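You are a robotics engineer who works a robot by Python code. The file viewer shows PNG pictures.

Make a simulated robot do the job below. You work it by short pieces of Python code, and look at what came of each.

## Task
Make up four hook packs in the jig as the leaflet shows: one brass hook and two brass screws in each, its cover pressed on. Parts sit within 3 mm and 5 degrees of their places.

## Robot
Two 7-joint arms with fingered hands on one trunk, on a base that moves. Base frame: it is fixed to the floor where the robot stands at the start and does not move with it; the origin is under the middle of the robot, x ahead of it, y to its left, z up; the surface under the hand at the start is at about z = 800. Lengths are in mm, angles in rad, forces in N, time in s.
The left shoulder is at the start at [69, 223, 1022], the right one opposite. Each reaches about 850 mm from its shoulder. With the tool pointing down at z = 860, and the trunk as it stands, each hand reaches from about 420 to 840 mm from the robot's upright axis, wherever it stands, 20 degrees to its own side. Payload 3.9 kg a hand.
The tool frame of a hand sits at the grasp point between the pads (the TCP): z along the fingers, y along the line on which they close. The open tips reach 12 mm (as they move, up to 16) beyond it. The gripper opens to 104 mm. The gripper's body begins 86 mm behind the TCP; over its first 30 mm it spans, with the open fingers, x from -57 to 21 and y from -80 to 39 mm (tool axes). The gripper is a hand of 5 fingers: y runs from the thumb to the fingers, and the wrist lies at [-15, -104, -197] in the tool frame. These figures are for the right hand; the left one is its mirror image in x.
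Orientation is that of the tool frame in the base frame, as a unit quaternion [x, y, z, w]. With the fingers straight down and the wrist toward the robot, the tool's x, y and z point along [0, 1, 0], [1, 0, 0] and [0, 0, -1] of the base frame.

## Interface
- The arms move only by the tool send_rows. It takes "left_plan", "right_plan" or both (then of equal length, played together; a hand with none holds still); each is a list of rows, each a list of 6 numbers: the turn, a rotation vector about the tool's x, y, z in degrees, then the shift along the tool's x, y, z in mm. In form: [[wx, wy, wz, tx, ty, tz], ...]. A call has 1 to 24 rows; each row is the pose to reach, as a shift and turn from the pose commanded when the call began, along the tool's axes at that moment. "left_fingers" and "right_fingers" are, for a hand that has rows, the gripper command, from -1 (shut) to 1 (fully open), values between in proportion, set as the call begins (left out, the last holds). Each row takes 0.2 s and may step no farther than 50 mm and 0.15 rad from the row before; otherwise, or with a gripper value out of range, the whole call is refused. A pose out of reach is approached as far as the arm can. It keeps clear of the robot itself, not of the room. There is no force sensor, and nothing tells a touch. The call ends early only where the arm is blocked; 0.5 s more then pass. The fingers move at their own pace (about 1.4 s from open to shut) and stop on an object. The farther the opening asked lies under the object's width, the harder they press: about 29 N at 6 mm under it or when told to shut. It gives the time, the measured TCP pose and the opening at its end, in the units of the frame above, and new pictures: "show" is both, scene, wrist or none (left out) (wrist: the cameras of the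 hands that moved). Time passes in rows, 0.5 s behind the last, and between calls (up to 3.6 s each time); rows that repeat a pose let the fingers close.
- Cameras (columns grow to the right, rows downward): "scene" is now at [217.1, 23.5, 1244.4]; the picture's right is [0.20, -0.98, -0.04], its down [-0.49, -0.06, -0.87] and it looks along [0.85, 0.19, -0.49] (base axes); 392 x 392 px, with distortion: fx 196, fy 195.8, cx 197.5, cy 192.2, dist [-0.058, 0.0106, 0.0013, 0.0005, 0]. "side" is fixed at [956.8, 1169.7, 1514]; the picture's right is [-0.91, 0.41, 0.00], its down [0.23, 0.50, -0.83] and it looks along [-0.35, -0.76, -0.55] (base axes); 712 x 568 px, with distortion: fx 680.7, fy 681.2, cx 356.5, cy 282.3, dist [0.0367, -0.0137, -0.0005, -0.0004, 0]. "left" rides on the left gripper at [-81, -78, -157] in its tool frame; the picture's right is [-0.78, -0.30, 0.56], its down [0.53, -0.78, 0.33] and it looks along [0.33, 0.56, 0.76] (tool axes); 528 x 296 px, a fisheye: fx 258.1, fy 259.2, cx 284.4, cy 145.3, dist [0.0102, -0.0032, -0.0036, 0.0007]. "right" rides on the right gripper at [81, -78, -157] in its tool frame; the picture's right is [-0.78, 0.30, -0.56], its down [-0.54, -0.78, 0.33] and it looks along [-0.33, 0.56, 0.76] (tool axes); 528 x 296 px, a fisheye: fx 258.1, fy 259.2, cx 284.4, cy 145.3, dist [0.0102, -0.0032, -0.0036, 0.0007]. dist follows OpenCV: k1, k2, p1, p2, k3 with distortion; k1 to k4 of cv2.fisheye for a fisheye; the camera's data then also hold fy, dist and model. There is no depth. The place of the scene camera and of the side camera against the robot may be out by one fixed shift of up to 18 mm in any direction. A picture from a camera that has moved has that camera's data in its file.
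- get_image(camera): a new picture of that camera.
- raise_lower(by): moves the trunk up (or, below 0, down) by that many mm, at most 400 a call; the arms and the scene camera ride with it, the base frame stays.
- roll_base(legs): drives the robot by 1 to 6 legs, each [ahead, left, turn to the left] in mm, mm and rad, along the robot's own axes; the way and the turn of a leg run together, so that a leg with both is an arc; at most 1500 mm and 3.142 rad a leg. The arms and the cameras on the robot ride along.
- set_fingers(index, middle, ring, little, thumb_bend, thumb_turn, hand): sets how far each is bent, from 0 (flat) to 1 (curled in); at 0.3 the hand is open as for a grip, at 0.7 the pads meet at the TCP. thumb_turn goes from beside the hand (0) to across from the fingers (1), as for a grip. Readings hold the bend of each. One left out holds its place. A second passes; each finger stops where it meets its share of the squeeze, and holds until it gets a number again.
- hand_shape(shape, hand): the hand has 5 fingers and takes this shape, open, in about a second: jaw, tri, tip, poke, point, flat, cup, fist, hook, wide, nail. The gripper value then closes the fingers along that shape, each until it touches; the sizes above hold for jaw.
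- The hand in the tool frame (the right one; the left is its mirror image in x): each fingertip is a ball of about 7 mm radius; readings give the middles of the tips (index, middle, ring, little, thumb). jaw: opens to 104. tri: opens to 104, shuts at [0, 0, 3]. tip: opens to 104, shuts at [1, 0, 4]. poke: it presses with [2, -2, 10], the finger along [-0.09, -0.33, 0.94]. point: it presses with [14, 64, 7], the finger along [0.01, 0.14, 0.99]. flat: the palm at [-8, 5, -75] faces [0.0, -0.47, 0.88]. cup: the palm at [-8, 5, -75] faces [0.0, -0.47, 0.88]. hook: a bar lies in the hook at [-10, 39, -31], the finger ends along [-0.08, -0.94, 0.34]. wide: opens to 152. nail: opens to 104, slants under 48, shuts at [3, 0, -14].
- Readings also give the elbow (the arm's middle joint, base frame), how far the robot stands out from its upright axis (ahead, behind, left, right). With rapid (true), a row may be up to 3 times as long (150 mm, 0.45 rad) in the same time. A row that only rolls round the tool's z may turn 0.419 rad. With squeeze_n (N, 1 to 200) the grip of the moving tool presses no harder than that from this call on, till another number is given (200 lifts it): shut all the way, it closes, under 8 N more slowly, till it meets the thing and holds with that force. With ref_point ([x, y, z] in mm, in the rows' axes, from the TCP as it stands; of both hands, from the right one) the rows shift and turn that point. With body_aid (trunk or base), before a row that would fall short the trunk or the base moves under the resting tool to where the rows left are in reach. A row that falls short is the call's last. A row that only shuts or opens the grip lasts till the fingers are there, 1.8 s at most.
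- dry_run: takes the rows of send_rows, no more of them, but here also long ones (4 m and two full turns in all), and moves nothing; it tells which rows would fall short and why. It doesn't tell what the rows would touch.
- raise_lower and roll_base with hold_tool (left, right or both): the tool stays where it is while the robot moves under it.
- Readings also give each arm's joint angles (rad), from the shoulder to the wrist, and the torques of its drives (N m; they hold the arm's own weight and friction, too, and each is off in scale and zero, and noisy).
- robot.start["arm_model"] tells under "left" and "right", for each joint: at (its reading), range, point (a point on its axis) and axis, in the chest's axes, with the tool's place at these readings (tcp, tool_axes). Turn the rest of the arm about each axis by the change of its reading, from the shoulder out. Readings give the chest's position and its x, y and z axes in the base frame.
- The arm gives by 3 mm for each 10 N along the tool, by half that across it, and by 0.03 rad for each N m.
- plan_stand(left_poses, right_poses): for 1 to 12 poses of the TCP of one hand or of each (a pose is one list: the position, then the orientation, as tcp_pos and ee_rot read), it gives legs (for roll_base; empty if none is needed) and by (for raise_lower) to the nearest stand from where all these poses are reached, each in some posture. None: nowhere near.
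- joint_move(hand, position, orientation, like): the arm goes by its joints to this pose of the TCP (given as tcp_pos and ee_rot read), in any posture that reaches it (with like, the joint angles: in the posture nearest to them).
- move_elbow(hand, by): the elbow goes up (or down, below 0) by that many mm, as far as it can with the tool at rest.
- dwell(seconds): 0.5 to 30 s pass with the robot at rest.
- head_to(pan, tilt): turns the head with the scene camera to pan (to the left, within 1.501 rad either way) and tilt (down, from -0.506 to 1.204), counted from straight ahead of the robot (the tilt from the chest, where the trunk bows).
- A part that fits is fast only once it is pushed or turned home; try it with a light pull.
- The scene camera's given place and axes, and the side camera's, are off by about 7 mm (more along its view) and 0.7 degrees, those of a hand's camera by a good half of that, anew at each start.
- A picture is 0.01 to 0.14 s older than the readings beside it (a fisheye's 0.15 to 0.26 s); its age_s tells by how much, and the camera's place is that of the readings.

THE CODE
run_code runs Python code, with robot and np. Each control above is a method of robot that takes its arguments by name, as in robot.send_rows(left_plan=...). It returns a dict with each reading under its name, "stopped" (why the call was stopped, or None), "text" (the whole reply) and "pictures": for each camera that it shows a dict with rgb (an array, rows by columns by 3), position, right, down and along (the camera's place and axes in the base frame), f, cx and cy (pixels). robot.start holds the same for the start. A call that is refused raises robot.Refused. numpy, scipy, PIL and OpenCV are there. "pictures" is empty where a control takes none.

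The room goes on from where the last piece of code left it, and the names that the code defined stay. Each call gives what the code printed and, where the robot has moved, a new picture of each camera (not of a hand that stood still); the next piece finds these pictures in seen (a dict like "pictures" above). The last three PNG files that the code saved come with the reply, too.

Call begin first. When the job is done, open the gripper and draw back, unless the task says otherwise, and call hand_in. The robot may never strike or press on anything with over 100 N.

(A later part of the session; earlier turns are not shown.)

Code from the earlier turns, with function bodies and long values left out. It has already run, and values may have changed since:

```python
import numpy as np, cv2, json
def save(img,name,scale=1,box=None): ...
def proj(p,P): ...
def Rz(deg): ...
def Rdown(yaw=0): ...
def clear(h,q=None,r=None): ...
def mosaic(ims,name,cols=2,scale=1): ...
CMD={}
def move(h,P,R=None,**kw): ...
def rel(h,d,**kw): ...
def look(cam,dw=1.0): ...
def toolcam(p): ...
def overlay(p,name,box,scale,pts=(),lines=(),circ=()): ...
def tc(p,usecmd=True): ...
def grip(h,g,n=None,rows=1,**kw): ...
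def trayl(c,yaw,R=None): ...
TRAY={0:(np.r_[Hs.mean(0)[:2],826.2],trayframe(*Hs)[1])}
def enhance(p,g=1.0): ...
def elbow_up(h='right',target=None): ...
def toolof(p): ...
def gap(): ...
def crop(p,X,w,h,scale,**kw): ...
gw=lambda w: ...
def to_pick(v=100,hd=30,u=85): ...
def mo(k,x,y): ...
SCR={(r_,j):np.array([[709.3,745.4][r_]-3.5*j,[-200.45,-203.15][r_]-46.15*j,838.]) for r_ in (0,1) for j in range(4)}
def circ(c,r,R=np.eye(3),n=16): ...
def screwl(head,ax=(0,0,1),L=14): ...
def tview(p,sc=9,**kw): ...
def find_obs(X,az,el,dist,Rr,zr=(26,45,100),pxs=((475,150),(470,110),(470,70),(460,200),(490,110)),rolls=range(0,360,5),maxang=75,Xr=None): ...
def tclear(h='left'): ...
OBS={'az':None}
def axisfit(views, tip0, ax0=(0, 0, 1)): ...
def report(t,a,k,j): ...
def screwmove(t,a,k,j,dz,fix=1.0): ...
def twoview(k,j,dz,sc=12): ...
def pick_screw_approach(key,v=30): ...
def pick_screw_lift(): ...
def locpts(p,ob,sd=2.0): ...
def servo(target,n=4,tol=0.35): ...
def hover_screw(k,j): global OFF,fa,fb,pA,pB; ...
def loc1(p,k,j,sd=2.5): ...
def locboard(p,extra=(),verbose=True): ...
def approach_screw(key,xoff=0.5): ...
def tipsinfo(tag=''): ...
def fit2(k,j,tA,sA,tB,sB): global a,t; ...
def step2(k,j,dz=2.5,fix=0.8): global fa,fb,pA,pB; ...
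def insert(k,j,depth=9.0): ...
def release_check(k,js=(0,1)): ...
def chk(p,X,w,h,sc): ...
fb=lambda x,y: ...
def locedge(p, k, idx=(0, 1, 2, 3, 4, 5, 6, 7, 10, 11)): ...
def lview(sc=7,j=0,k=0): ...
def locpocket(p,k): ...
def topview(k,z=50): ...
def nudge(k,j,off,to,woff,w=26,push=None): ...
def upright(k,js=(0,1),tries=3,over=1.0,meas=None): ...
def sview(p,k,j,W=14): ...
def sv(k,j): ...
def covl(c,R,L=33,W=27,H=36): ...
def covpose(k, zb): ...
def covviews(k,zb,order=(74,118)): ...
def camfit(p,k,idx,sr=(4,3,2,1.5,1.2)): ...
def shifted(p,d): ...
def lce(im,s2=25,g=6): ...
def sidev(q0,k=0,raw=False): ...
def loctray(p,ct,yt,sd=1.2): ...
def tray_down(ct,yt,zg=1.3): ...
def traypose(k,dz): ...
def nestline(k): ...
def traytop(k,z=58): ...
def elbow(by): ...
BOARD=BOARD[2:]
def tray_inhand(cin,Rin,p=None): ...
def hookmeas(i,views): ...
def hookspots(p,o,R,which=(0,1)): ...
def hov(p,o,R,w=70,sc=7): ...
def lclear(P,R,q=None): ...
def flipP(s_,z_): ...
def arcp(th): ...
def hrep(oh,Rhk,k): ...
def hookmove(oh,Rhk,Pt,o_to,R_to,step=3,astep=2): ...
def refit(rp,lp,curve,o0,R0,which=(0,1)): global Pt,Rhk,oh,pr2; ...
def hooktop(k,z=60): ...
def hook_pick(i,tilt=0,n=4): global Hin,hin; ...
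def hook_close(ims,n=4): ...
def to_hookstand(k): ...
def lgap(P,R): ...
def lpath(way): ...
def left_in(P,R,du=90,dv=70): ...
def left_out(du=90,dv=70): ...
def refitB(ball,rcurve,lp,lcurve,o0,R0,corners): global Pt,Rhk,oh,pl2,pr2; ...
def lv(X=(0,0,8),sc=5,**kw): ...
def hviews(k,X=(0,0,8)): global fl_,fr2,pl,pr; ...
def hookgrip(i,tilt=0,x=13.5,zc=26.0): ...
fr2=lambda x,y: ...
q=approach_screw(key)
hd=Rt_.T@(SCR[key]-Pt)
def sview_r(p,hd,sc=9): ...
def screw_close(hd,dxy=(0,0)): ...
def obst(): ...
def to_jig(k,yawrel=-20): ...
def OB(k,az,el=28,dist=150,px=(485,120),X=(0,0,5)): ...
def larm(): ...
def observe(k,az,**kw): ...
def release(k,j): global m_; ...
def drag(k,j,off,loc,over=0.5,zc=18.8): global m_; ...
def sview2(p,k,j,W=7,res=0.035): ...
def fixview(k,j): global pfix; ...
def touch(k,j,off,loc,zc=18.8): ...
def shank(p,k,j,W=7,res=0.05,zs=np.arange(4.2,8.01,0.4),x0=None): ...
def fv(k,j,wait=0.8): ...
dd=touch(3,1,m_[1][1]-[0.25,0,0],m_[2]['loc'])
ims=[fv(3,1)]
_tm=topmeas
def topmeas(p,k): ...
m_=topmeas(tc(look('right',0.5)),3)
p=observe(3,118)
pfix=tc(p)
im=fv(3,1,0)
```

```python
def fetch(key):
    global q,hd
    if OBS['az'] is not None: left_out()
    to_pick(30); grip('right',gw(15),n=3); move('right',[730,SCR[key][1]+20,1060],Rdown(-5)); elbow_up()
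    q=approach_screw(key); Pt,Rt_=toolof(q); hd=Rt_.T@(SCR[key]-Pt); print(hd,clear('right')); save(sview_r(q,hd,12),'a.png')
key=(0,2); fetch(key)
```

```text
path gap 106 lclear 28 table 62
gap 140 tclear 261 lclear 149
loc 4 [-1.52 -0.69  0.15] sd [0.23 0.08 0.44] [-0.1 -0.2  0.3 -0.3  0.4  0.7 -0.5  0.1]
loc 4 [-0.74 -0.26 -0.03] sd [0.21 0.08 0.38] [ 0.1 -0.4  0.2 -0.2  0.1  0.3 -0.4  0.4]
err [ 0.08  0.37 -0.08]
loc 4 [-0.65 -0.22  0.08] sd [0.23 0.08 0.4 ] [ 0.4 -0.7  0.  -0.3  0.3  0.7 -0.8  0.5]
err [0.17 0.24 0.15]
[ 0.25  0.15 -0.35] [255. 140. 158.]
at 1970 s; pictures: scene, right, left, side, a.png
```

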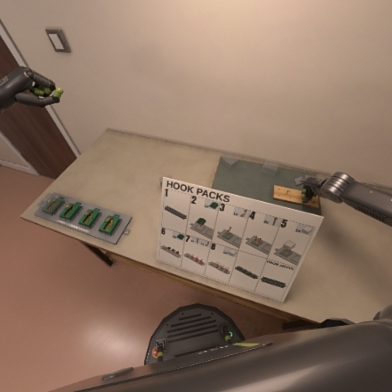

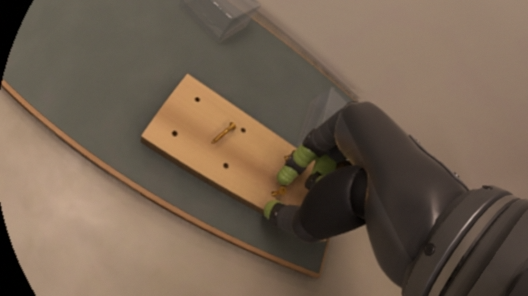

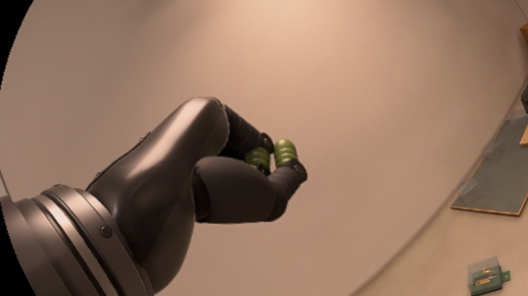

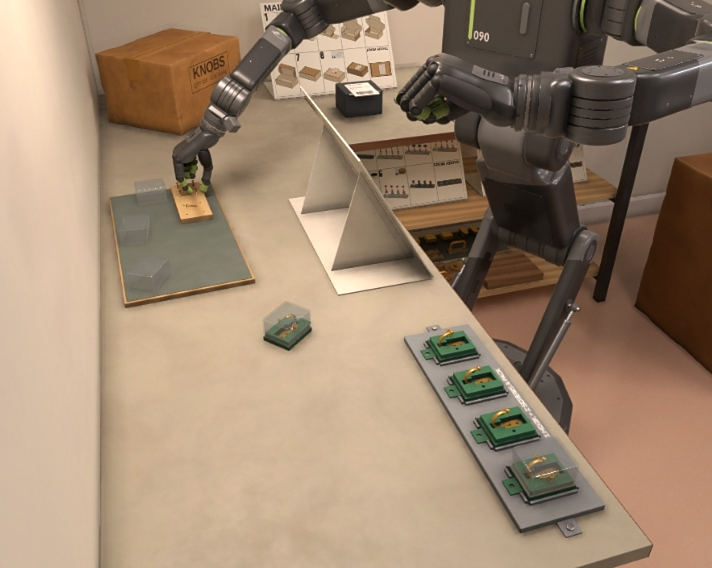

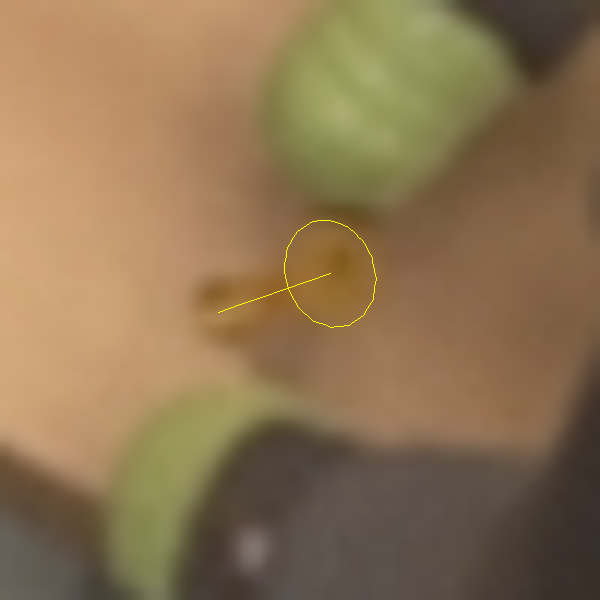

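```python
screw_close(hd,(-0.6,0.7))
```

```text
shut 1973.0 w 0.0 idx [2.6 4.9 3.8] th [-0.5 -6.8  2.5] d 12.2
+3 1974.9 w 0.0 idx [2.6 4.9 3.8] th [-0.5 -6.8  2.5] d 12.2
+3 1976.4 w 0.0 idx [1.2 5.2 4. ] th [ 0.3 -7.   2.8] d 12.3
+8 1979.0 w 0.0 idx [1.2 5.2 4. ] th [ 0.3 -7.   2.8] d 12.3
+14 1980.9 w 0.0 idx [1.2 5.2 4. ] th [-0.1 -6.6  2.5] d 12.0
at 1981 s; pictures: scene, right, side, a.png
```

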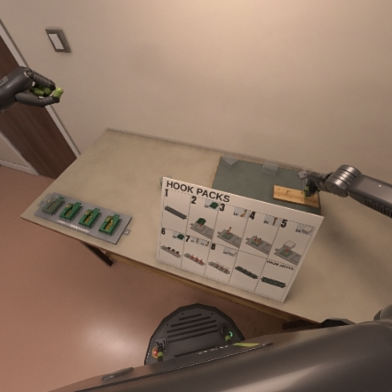

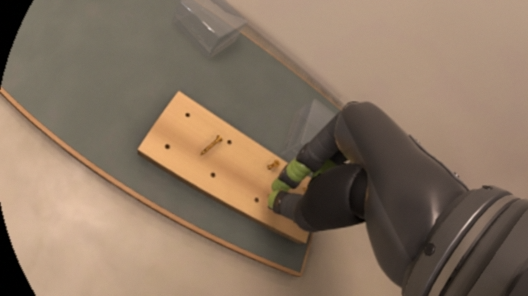

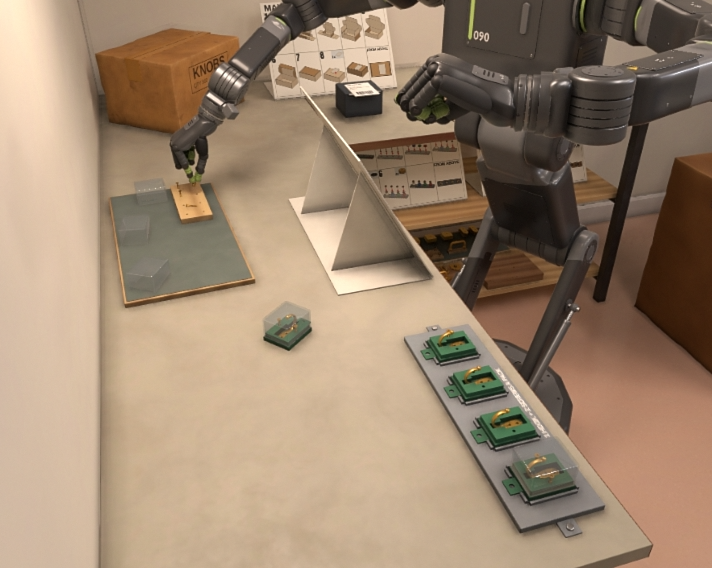

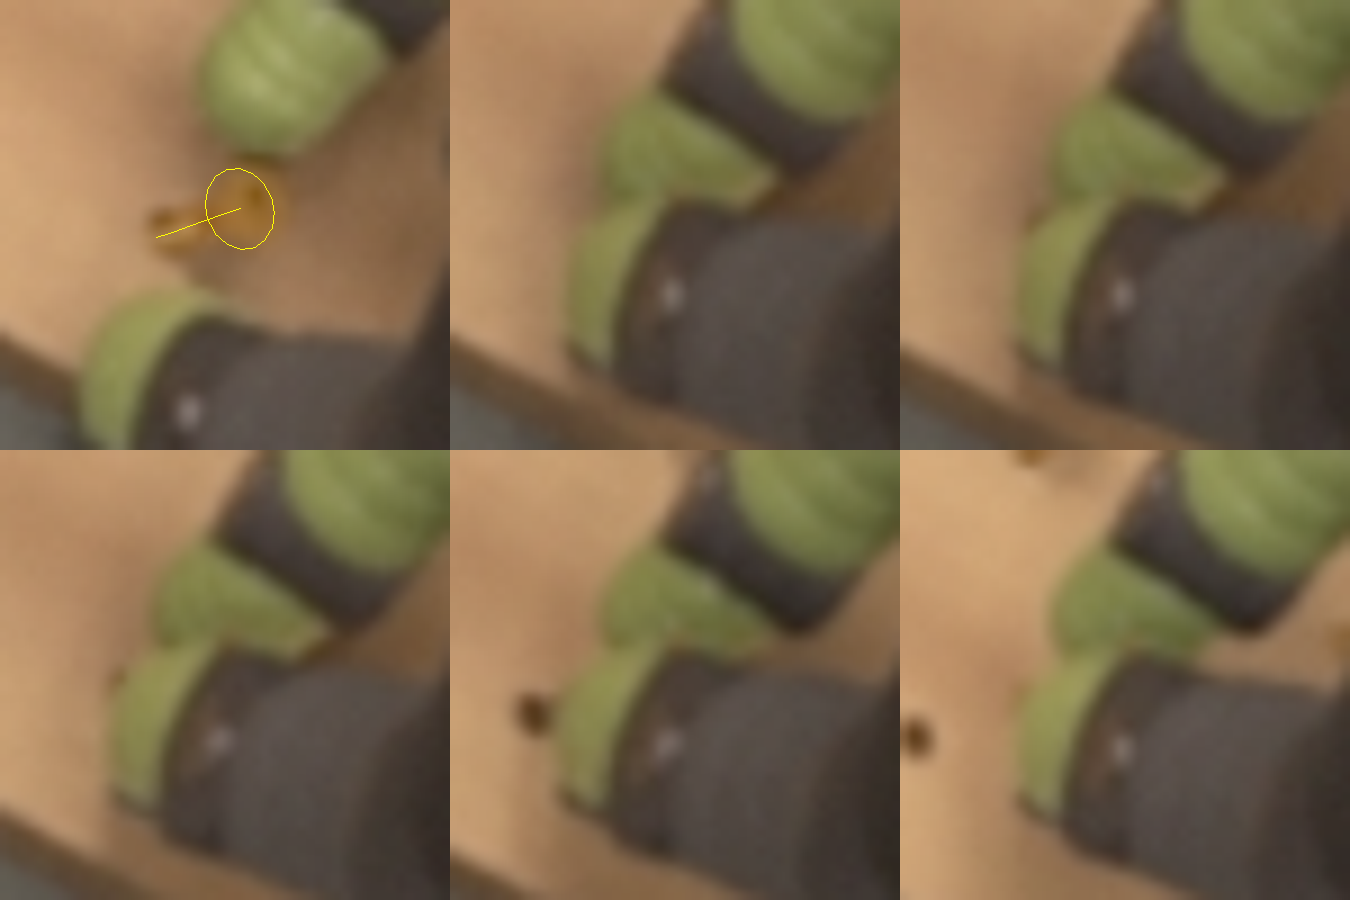

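```python
P,R=CMD['right']; ps=look('side',0); pr=tc(look('right',0)); pc=look('scene',0)
mosaic([crop(ps,P,30,30,16)[0],crop(pc,P,16,16,28)[0],tview(enhance(pr),12),cv2.resize(pr['rgb'][60:290,120:340],None,fx=3,fy=3,interpolation=cv2.INTER_CUBIC)],'a.png',2)
```

```text
at 1981 s; pictures: a.png
```

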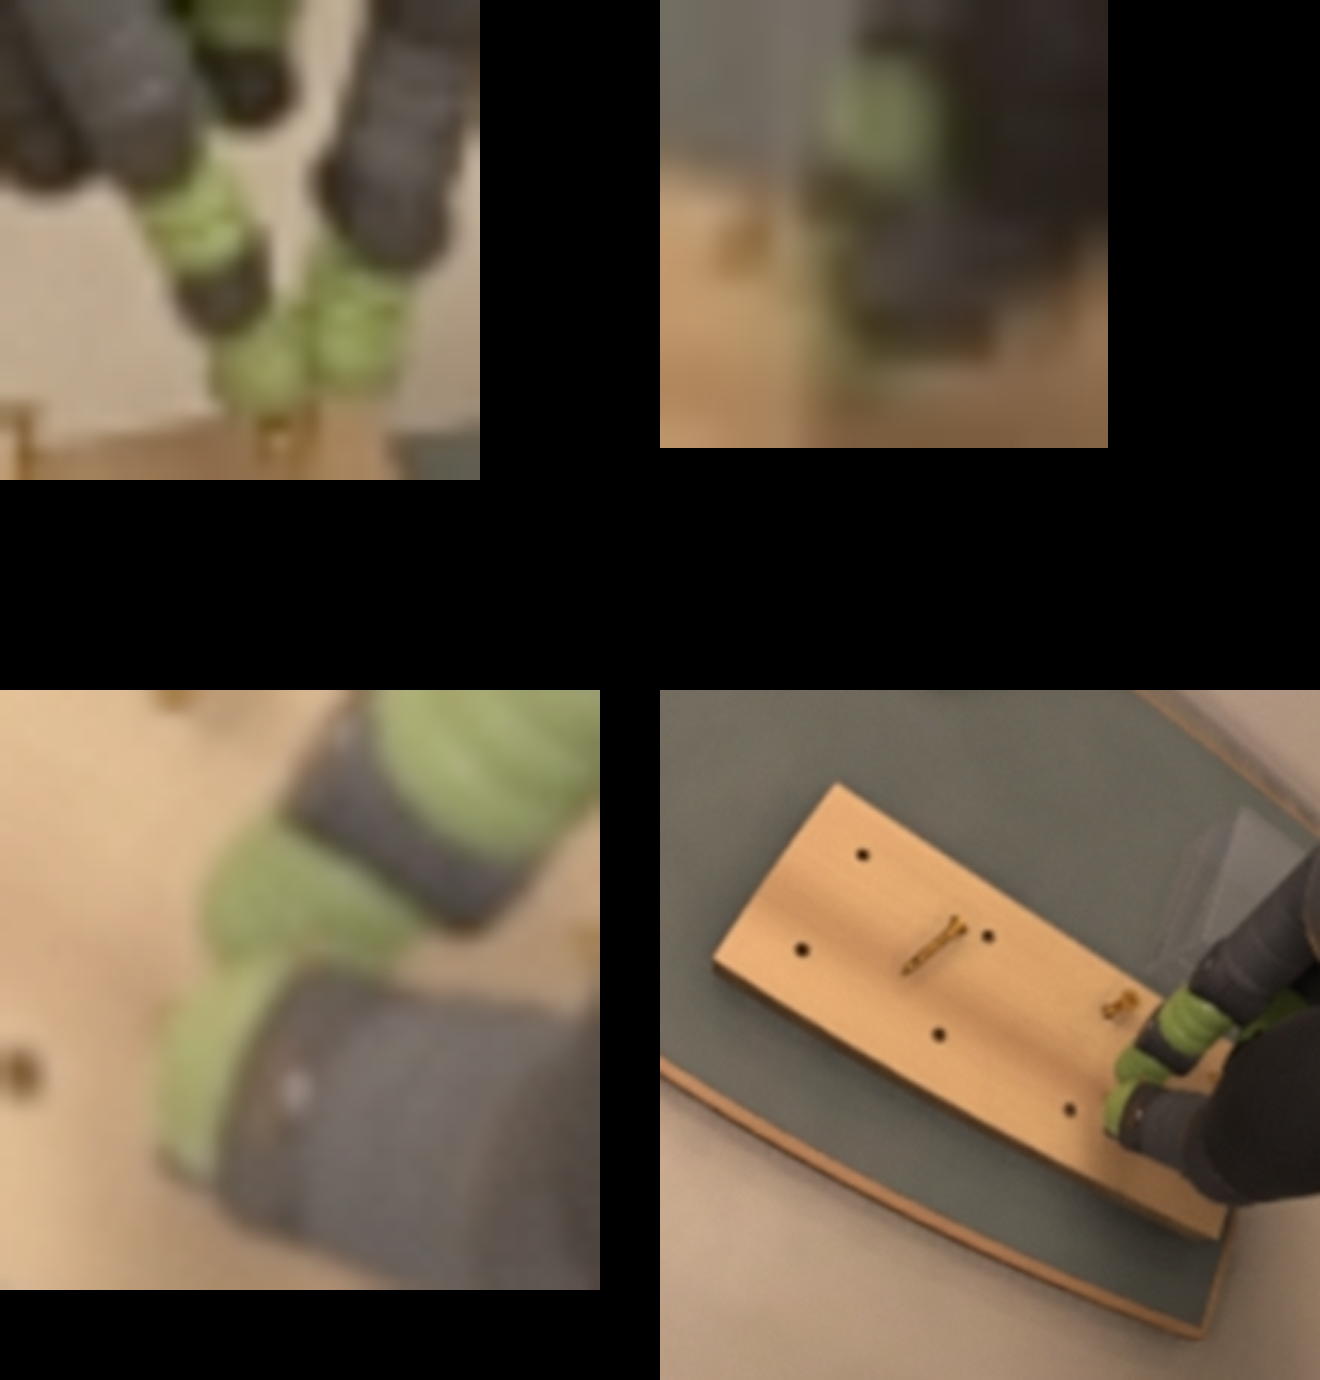

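```python
P_lift=CMD['right'][0].copy()
rel('right',[0,0,18],step=2); tipsinfo('up')
P,R=CMD['right']; ps=look('side',0.6); pr=tc(look('right',0))
mosaic([crop(ps,P-[0,0,8],30,36,16)[0],tview(pr,12)],'a.png',2); print(P)
```

```text
up 1982.9 w 0.0 idx [2.2 4.8 3.3] th [-0.1 -6.6  2.5] d 11.7
[ 703.67 -293.52  883.11]
at 1984 s; pictures: scene, right, side, a.png
```

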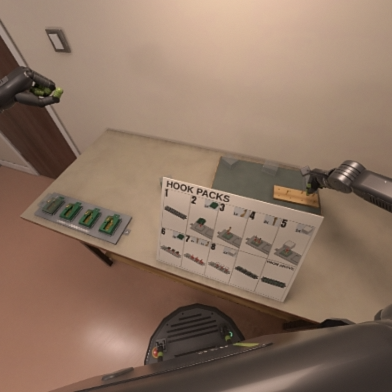

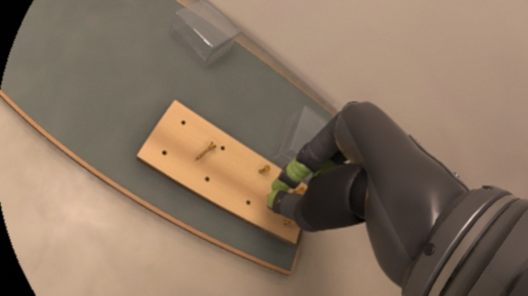

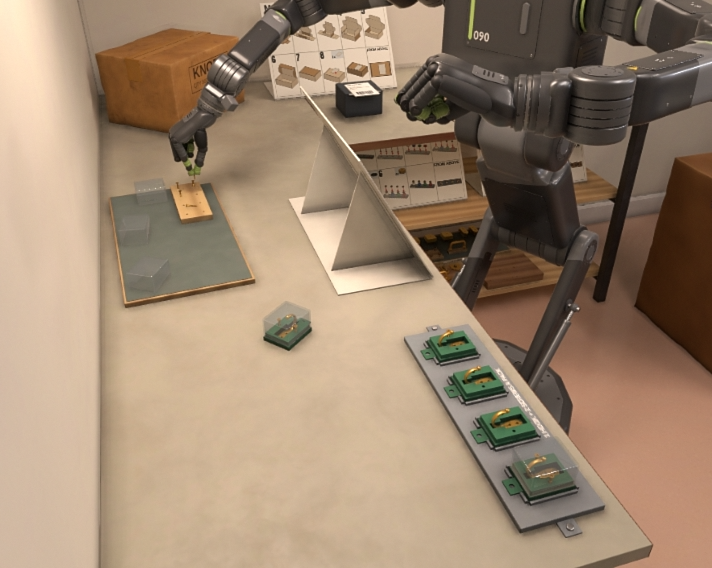

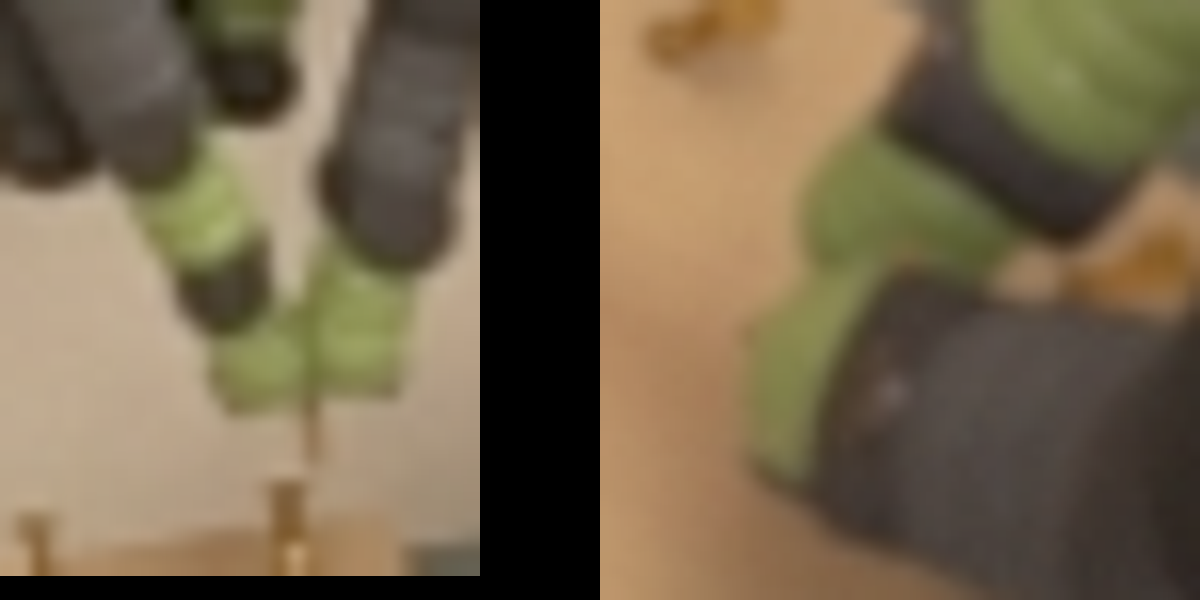

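```python
def avg(cam,n=6):
    ps=[look(cam,0) for i in range(n)]; q=dict(ps[0]); q['rgb']=np.mean([p_['rgb'].astype(float) for p_ in ps],0).round().astype(np.uint8); return q
pr=avg('right',8); ps=avg('side',8)
pt=toolcam(pr)
im=overlay(enhance(pt),None,(258,186,282,210),28,pts=[np.array([0,0,24.5]),np.array([-3,0,24.5]),np.array([0,0,20.])])
mosaic([im,crop(ps,P-[0,0,18],24,30,22)[0]],'a.png',2)
print(proj(pt,np.array([[0,0,24.5],[-3,0,24.5],[0,0,20]])))
```

```text
[[266.32 196.05]
 [269.09 197.67]
 [268.98 195.15]]
at 1984 s; pictures: a.png
```

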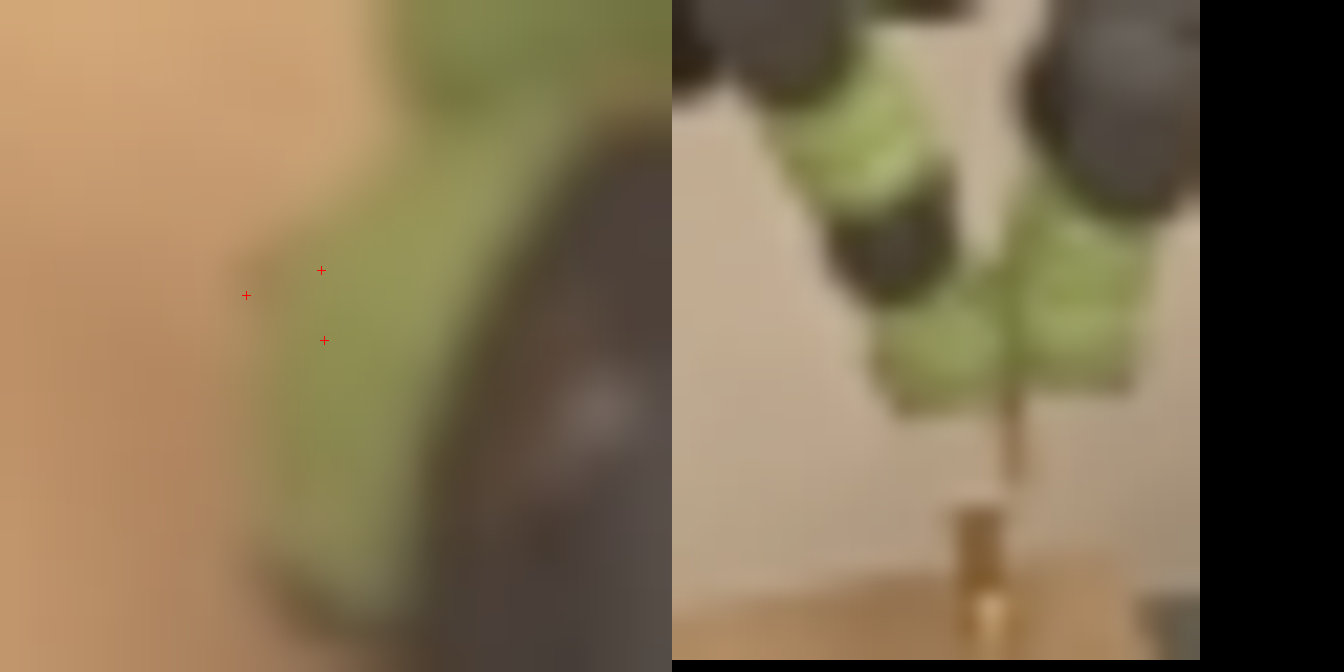

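```python
Hb=SCR[(0,2)]-[0,0,14]; BOARD.append(Hb); tipT=np.array([1.2,-0.1,22.5])
R=CMD['right'][1]; T=Hb+[0,0,7]-R@tipT
q=locboard(look('right',0.5)); rel('right',T-toolof(q)[0],step=4); q=servo(T,n=4,tol=0.3)
Pt,Rt_=toolof(q); hb=Rt_.T@(Hb-Pt); print(hb)
save(tview(avg('right',4),12,pts=[tipT,hb],lines=[circ(hb,2.3)]),'a.png'); tipsinfo('')
```

```text
loc 5 [-0.18  0.12 -0.01] sd [0.18 0.09 0.41] [ 0.2 -0.9  0.3 -0.2  0.4  0.1 -0.2  0.6 -0.8  0.4]
loc 5 [-1.01 -0.45 -0.78] sd [0.18 0.08 0.39] [-0.  -0.3  0.3 -0.5  1.1  0.6 -0.2  0.2 -1.9  0.2]
err [-0.16 -0.27  0.  ]
[ 1.63  0.01 29.49]
 1986.8 w 0.0 idx [0.5 5.5 4.2] th [-0.1 -6.6  2.5] d 12.2
at 1987 s; pictures: scene, right, side, a.png
```

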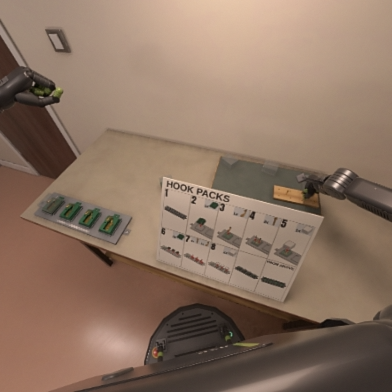

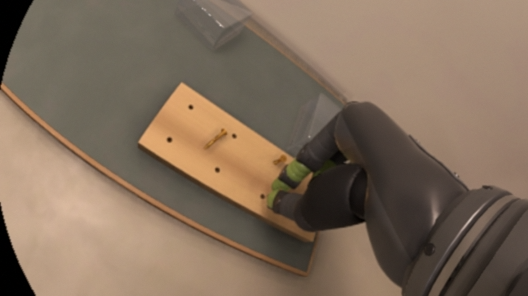

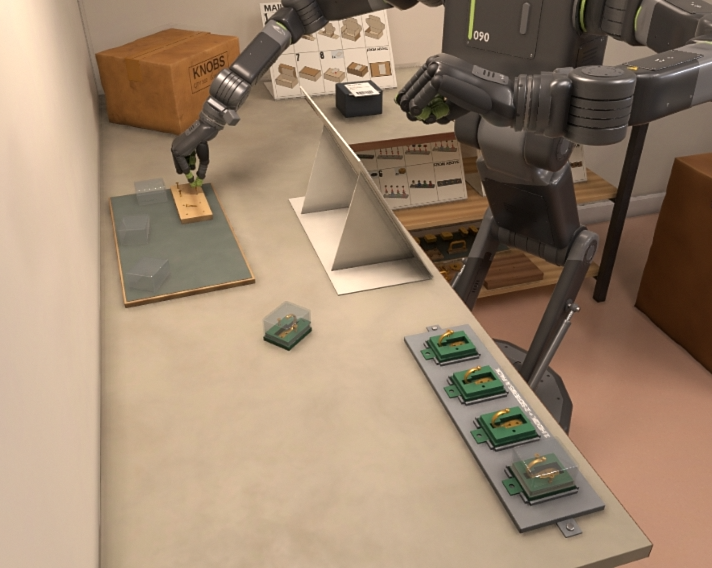

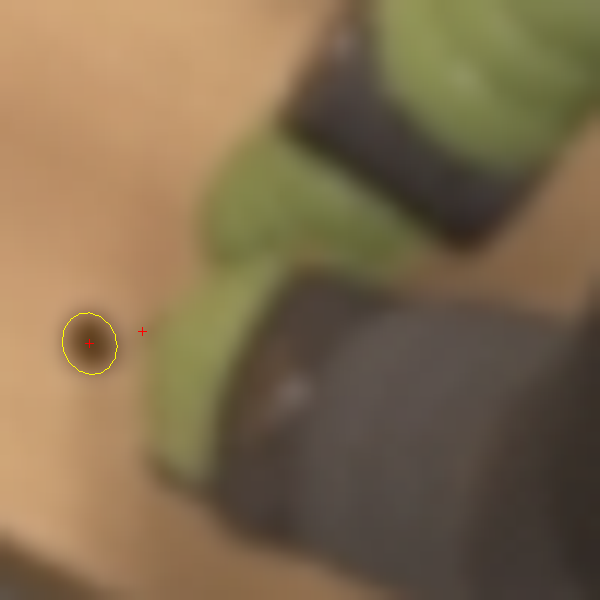

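```python
def zoomtip(pts=(),lines=()):
    pr=avg('right',4); return overlay(enhance(toolcam(pr)),None,(256,186,280,210),20,pts=list(pts),lines=list(lines))
im0=zoomtip([tipT]); 
rel('right',[0,0,-4],step=1); q=locboard(look('right',0.7)); Pt,Rt_=toolof(q); hb=Rt_.T@(Hb-Pt); print(hb)
mosaic([im0,zoomtip([tipT],[circ(hb,2.3)]),crop(avg('side',6),Hb+[0,0,8],22,22,22)[0]],'a.png',3)
```

```text
loc 4 [-1.37  0.33 -0.56] sd [0.22 0.08 0.43] [ 0.2 -0.2  0.  -0.4  0.   0.8 -0.4  0.1]
[ 1.76  0.1  25.7 ]
at 1989 s; pictures: scene, right, side, a.png
```

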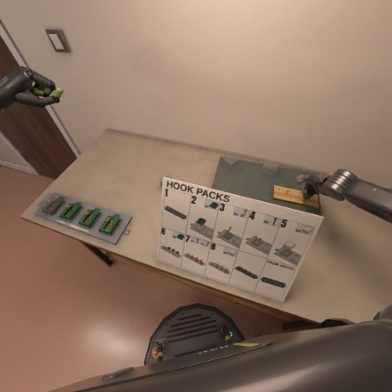

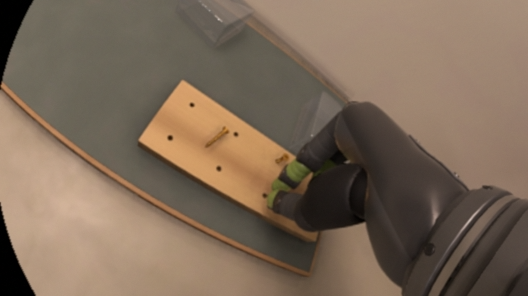

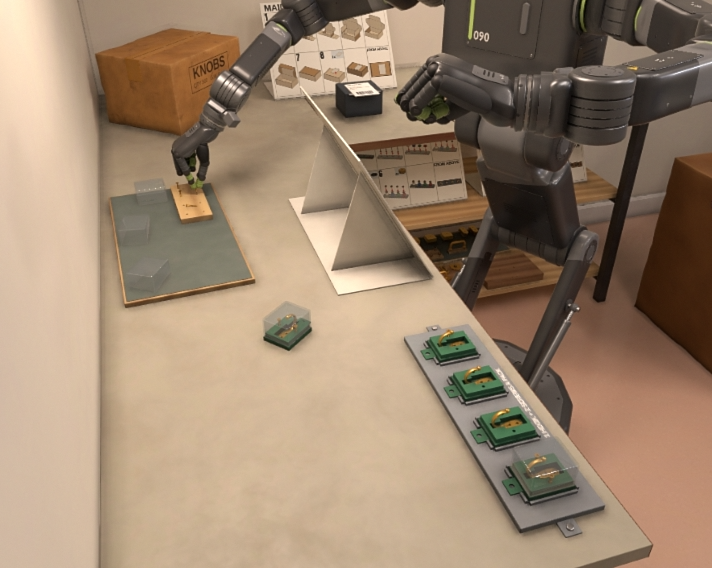

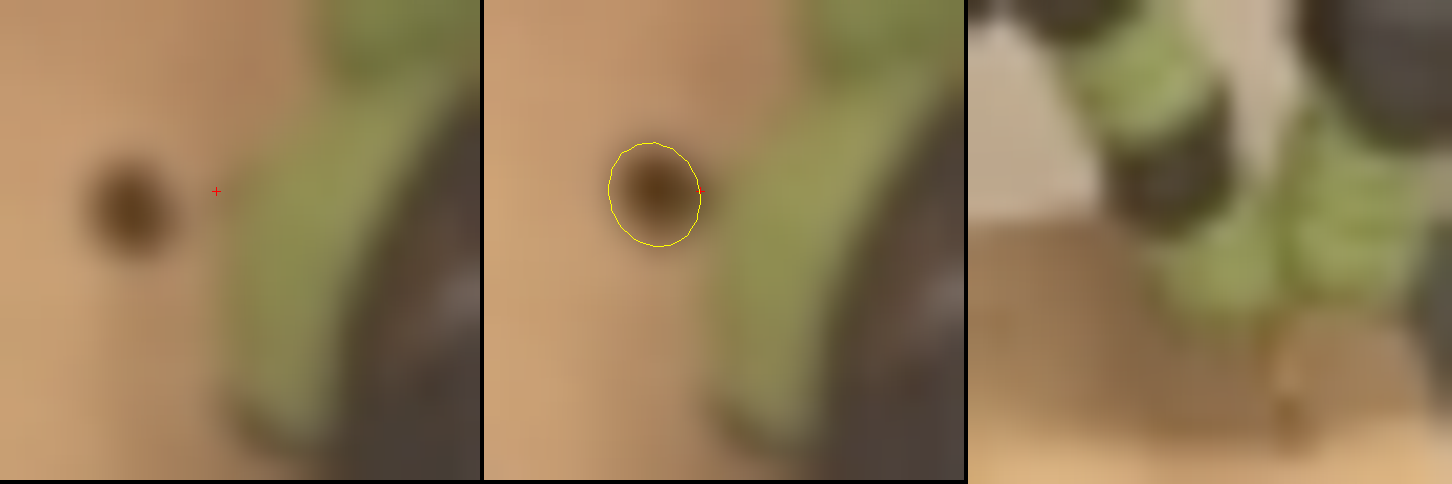

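```python
R=CMD['right'][1]; ims=[]
for d_ in ([0.3,0,4.5],[0.7,0,3],[0.7,0,3]):
    rel('right',R@np.array(d_),step=0.75); q=locboard(look('right',0.7)); Pt,Rt_=toolof(q); hb=Rt_.T@(Hb-Pt); print(hb); tipsinfo('')
    ims.append(tview(avg('right',3),9,lines=[circ(hb,2.3)])); ims.append(crop(avg('side',4),Hb+[0,0,8],22,22,20)[0])
mosaic(ims[0::2]+ims[1::2],'a.png',3)
```

```text
loc 4 [-1.08  0.21 -0.84] sd [0.21 0.08 0.4 ] [-0.  -0.1  0.   0.   0.   0.2 -0.1 -0.1]
[ 1.48 -0.02 20.51]
 1991.1 w 0.0 idx [0.5 5.5 4.2] th [-0.1 -6.6  2.5] d 12.2
loc 4 [-0.5   0.18 -0.69] sd [0.22 0.08 0.4 ] [ 0.1 -0.4  0.3 -0.2  0.3  0.8 -0.9  0. ]
[ 1.04  0.1  17.99]
 1993.0 w 0.0 idx [0.5 5.5 4.2] th [-0.1 -6.6  2.5] d 12.2
loc 4 [-0.86  0.68 -0.32] sd [0.22 0.08 0.39] [ 0.1 -0.7  0.3 -0.2  0.2  0.6 -0.8  0.4]
[ 0.2   0.09 14.83]
 1995.1 w 0.0 idx [0.5 5.5 4.2] th [-0.1 -6.6  2.5] d 12.2
at 1995 s; pictures: scene, right, side, a.png
```

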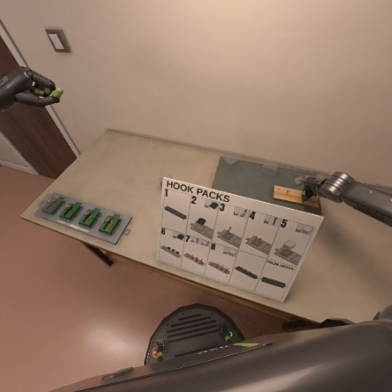

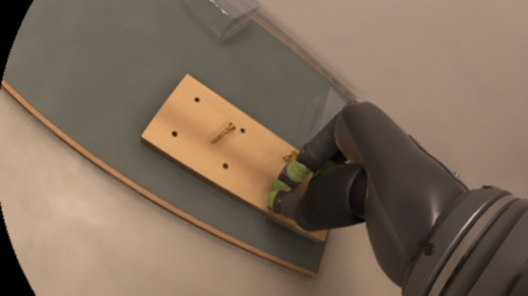

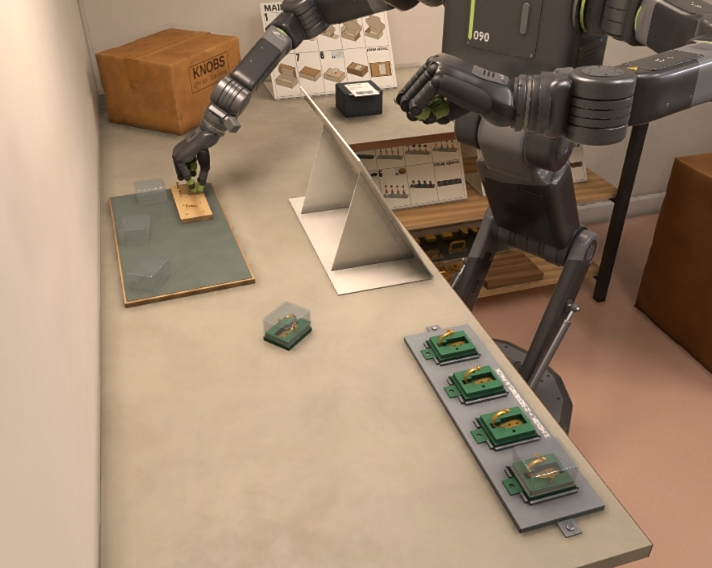

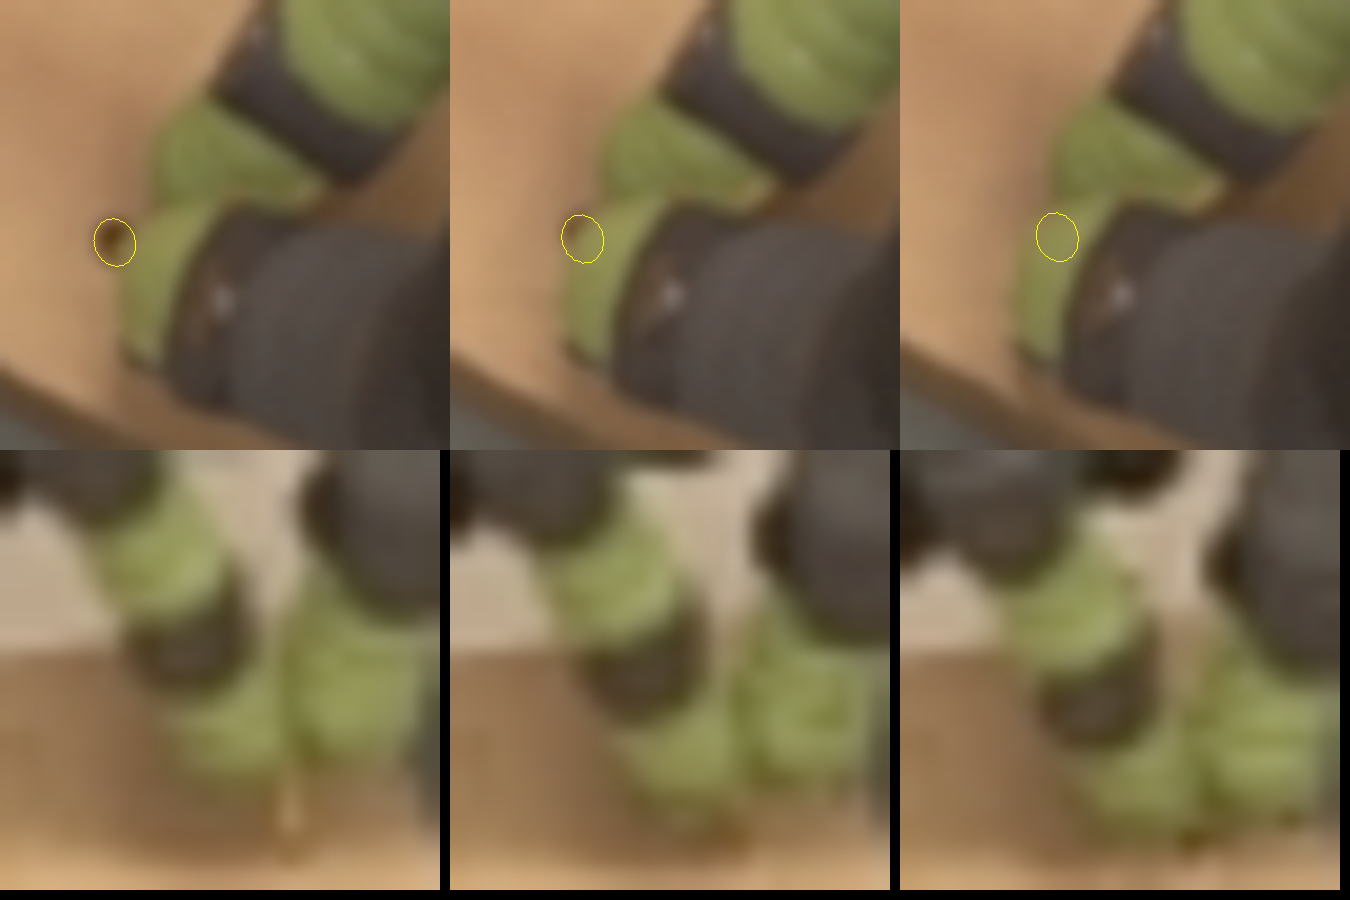

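```python
grip('right',gw(15),n=3); q=locboard(look('right',0.8)); Pt,Rt_=toolof(q); hd=Rt_.T@(SCR[key]-Pt); print(hd); save(sview_r(avg('right',4),hd,12),'a.png'); tipsinfo('open')
```

```text
loc 4 [-0.88  0.69 -0.22] sd [0.22 0.08 0.4 ] [ 0.3 -0.5  0.2 -0.3  0.1  0.5 -0.7  0.4]
[0.16 0.1  0.94]
open 1997.5 w 11.2 idx [-0.3 14.6  4.4] th [  0.5 -14.6   2.9] d 29.2
at 1998 s; pictures: scene, right, side, a.png
```

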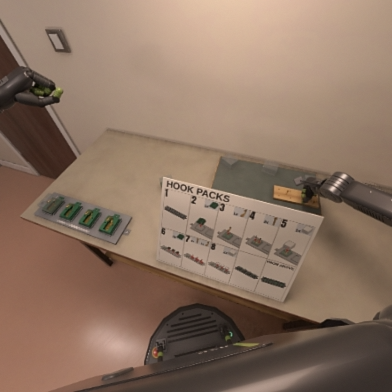

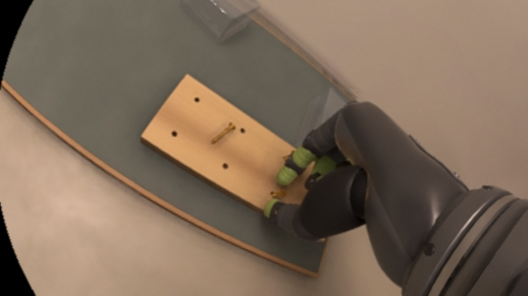

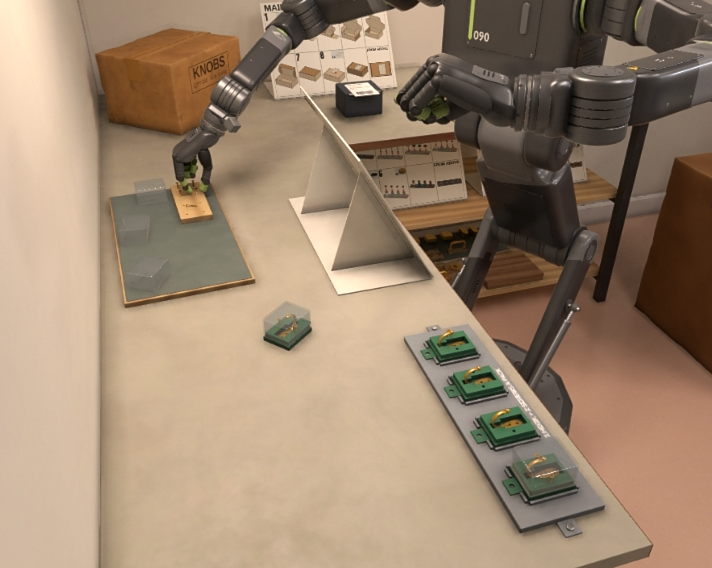

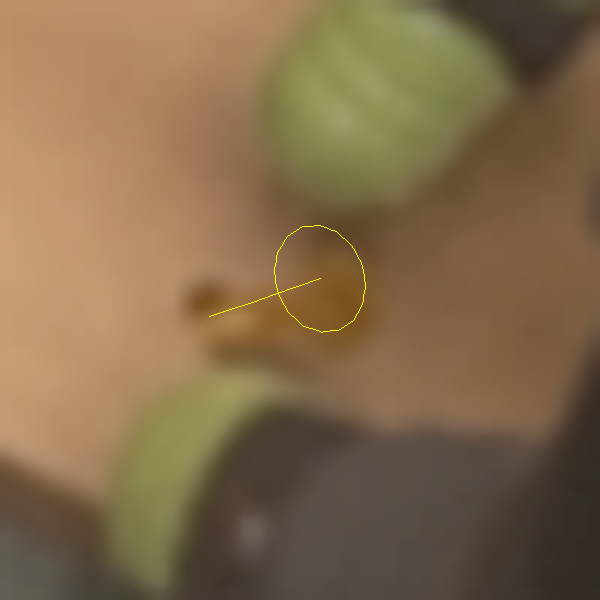

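```python
R=CMD['right'][1]; rel('right',R@np.array([-2.3,-0.6,1.2]),step=0.6); q=locboard(look('right',0.8)); Pt,Rt_=toolof(q); hd=Rt_.T@(SCR[key]-Pt); print(hd)
save(sview_r(avg('right',4),hd,12),'a.png')
```

```text
loc 4 [-1.19 -0.26  0.31] sd [0.22 0.08 0.39] [-0.  -0.3  0.1 -0.2  0.4  0.5 -0.5  0.1]
[ 2.32  1.03 -0.02]
at 2000 s; pictures: scene, side, a.png
```

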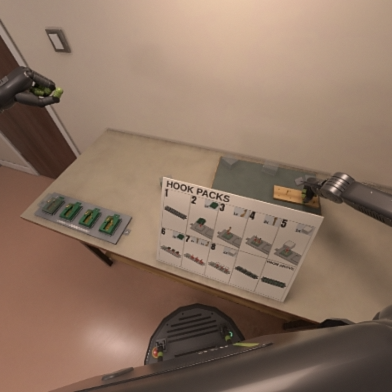

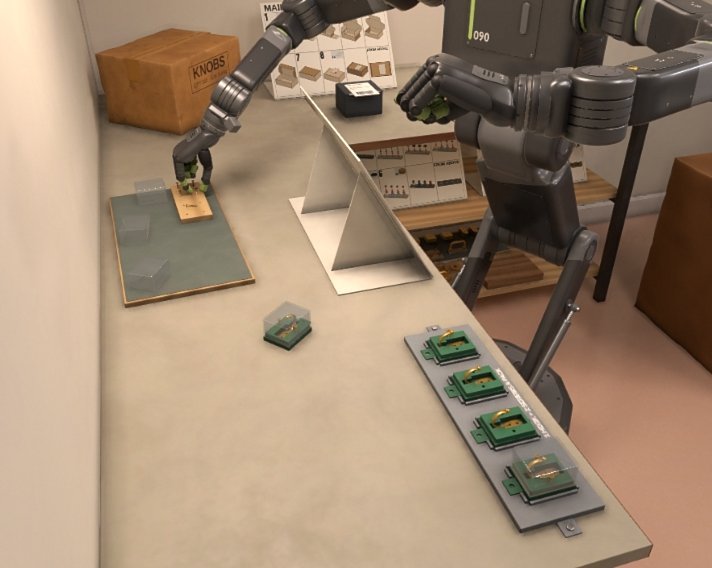

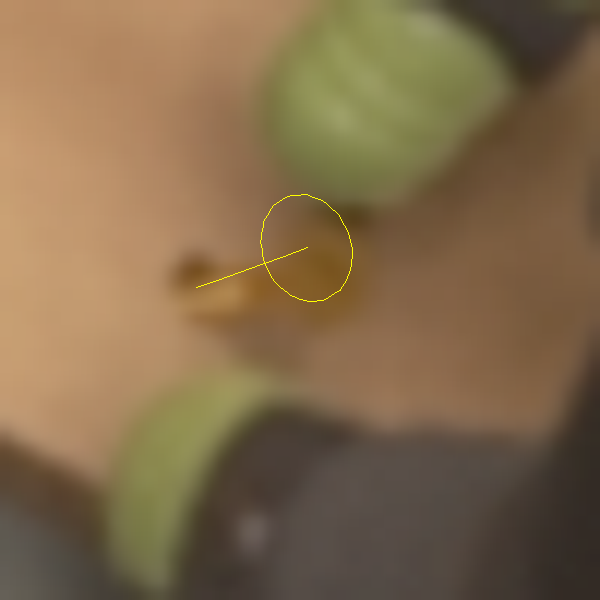

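```python
grip('right',gw(1.0),n=3); tipsinfo('shut'); save(tview(avg('right',4),12),'a.png'); tipsinfo('shut')
```

```text
shut 2000.5 w 0.3 idx [2.6 7.3 3.6] th [ 0.4 -8.1  2.8] d 15.6
shut 2000.5 w 0.3 idx [2.6 7.3 3.6] th [ 0.4 -8.1  2.8] d 15.6
at 2001 s; pictures: scene, right, side, a.png
```

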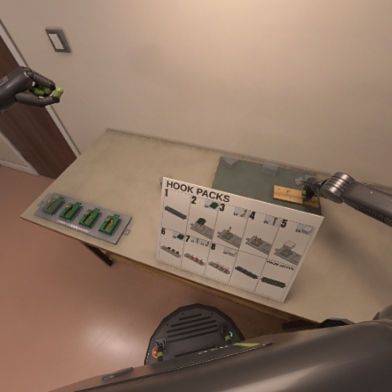

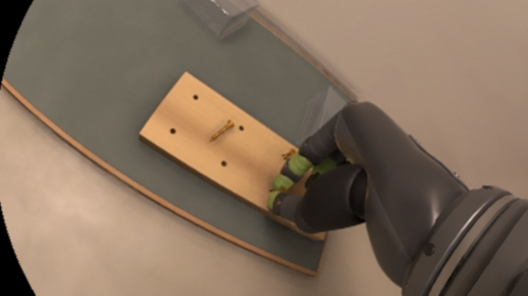

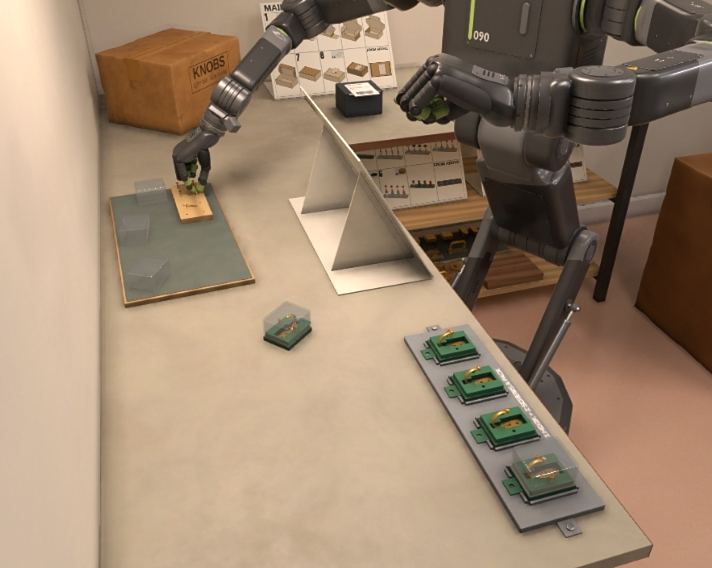

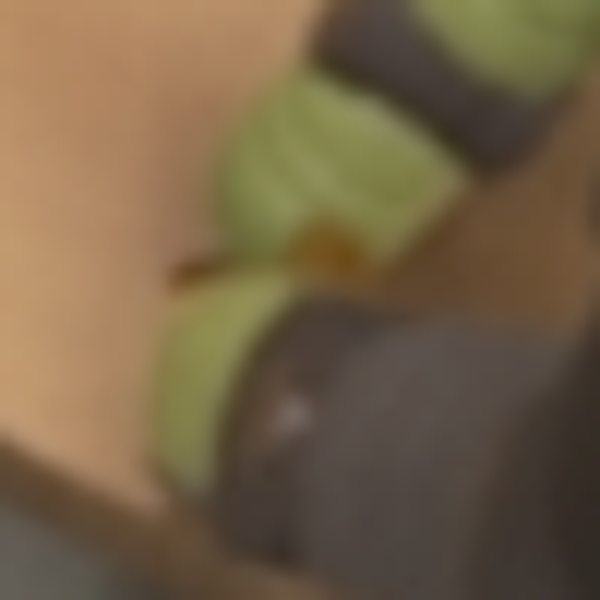

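```python
def screw_lift():
    ims=[]
    for dz,st_ in ((3,1),(3,1),(8,1),(14,3)):
        rel('right',[0,0,dz],step=st_); ims.append(tview(look('right',0.5))); tipsinfo('+%d'%dz)
    mosaic(ims,'a.png',4)
screw_lift()
```

```text
+3 2001.9 w 0.2 idx [2.6 7.3 3.6] th [ 0.4 -8.1  2.8] d 15.6
+3 2003.5 w 0.2 idx [2.6 7.3 3.6] th [ 0.4 -8.1  2.8] d 15.6
+8 2005.9 w 0.2 idx [2.6 7.3 3.6] th [ 0.1 -6.4  2.6] d 14.0
+14 2008.0 w 0.2 idx [2.6 7.3 3.6] th [ 0.1 -6.4  2.6] d 14.0
at 2008 s; pictures: scene, right, side, a.png
```

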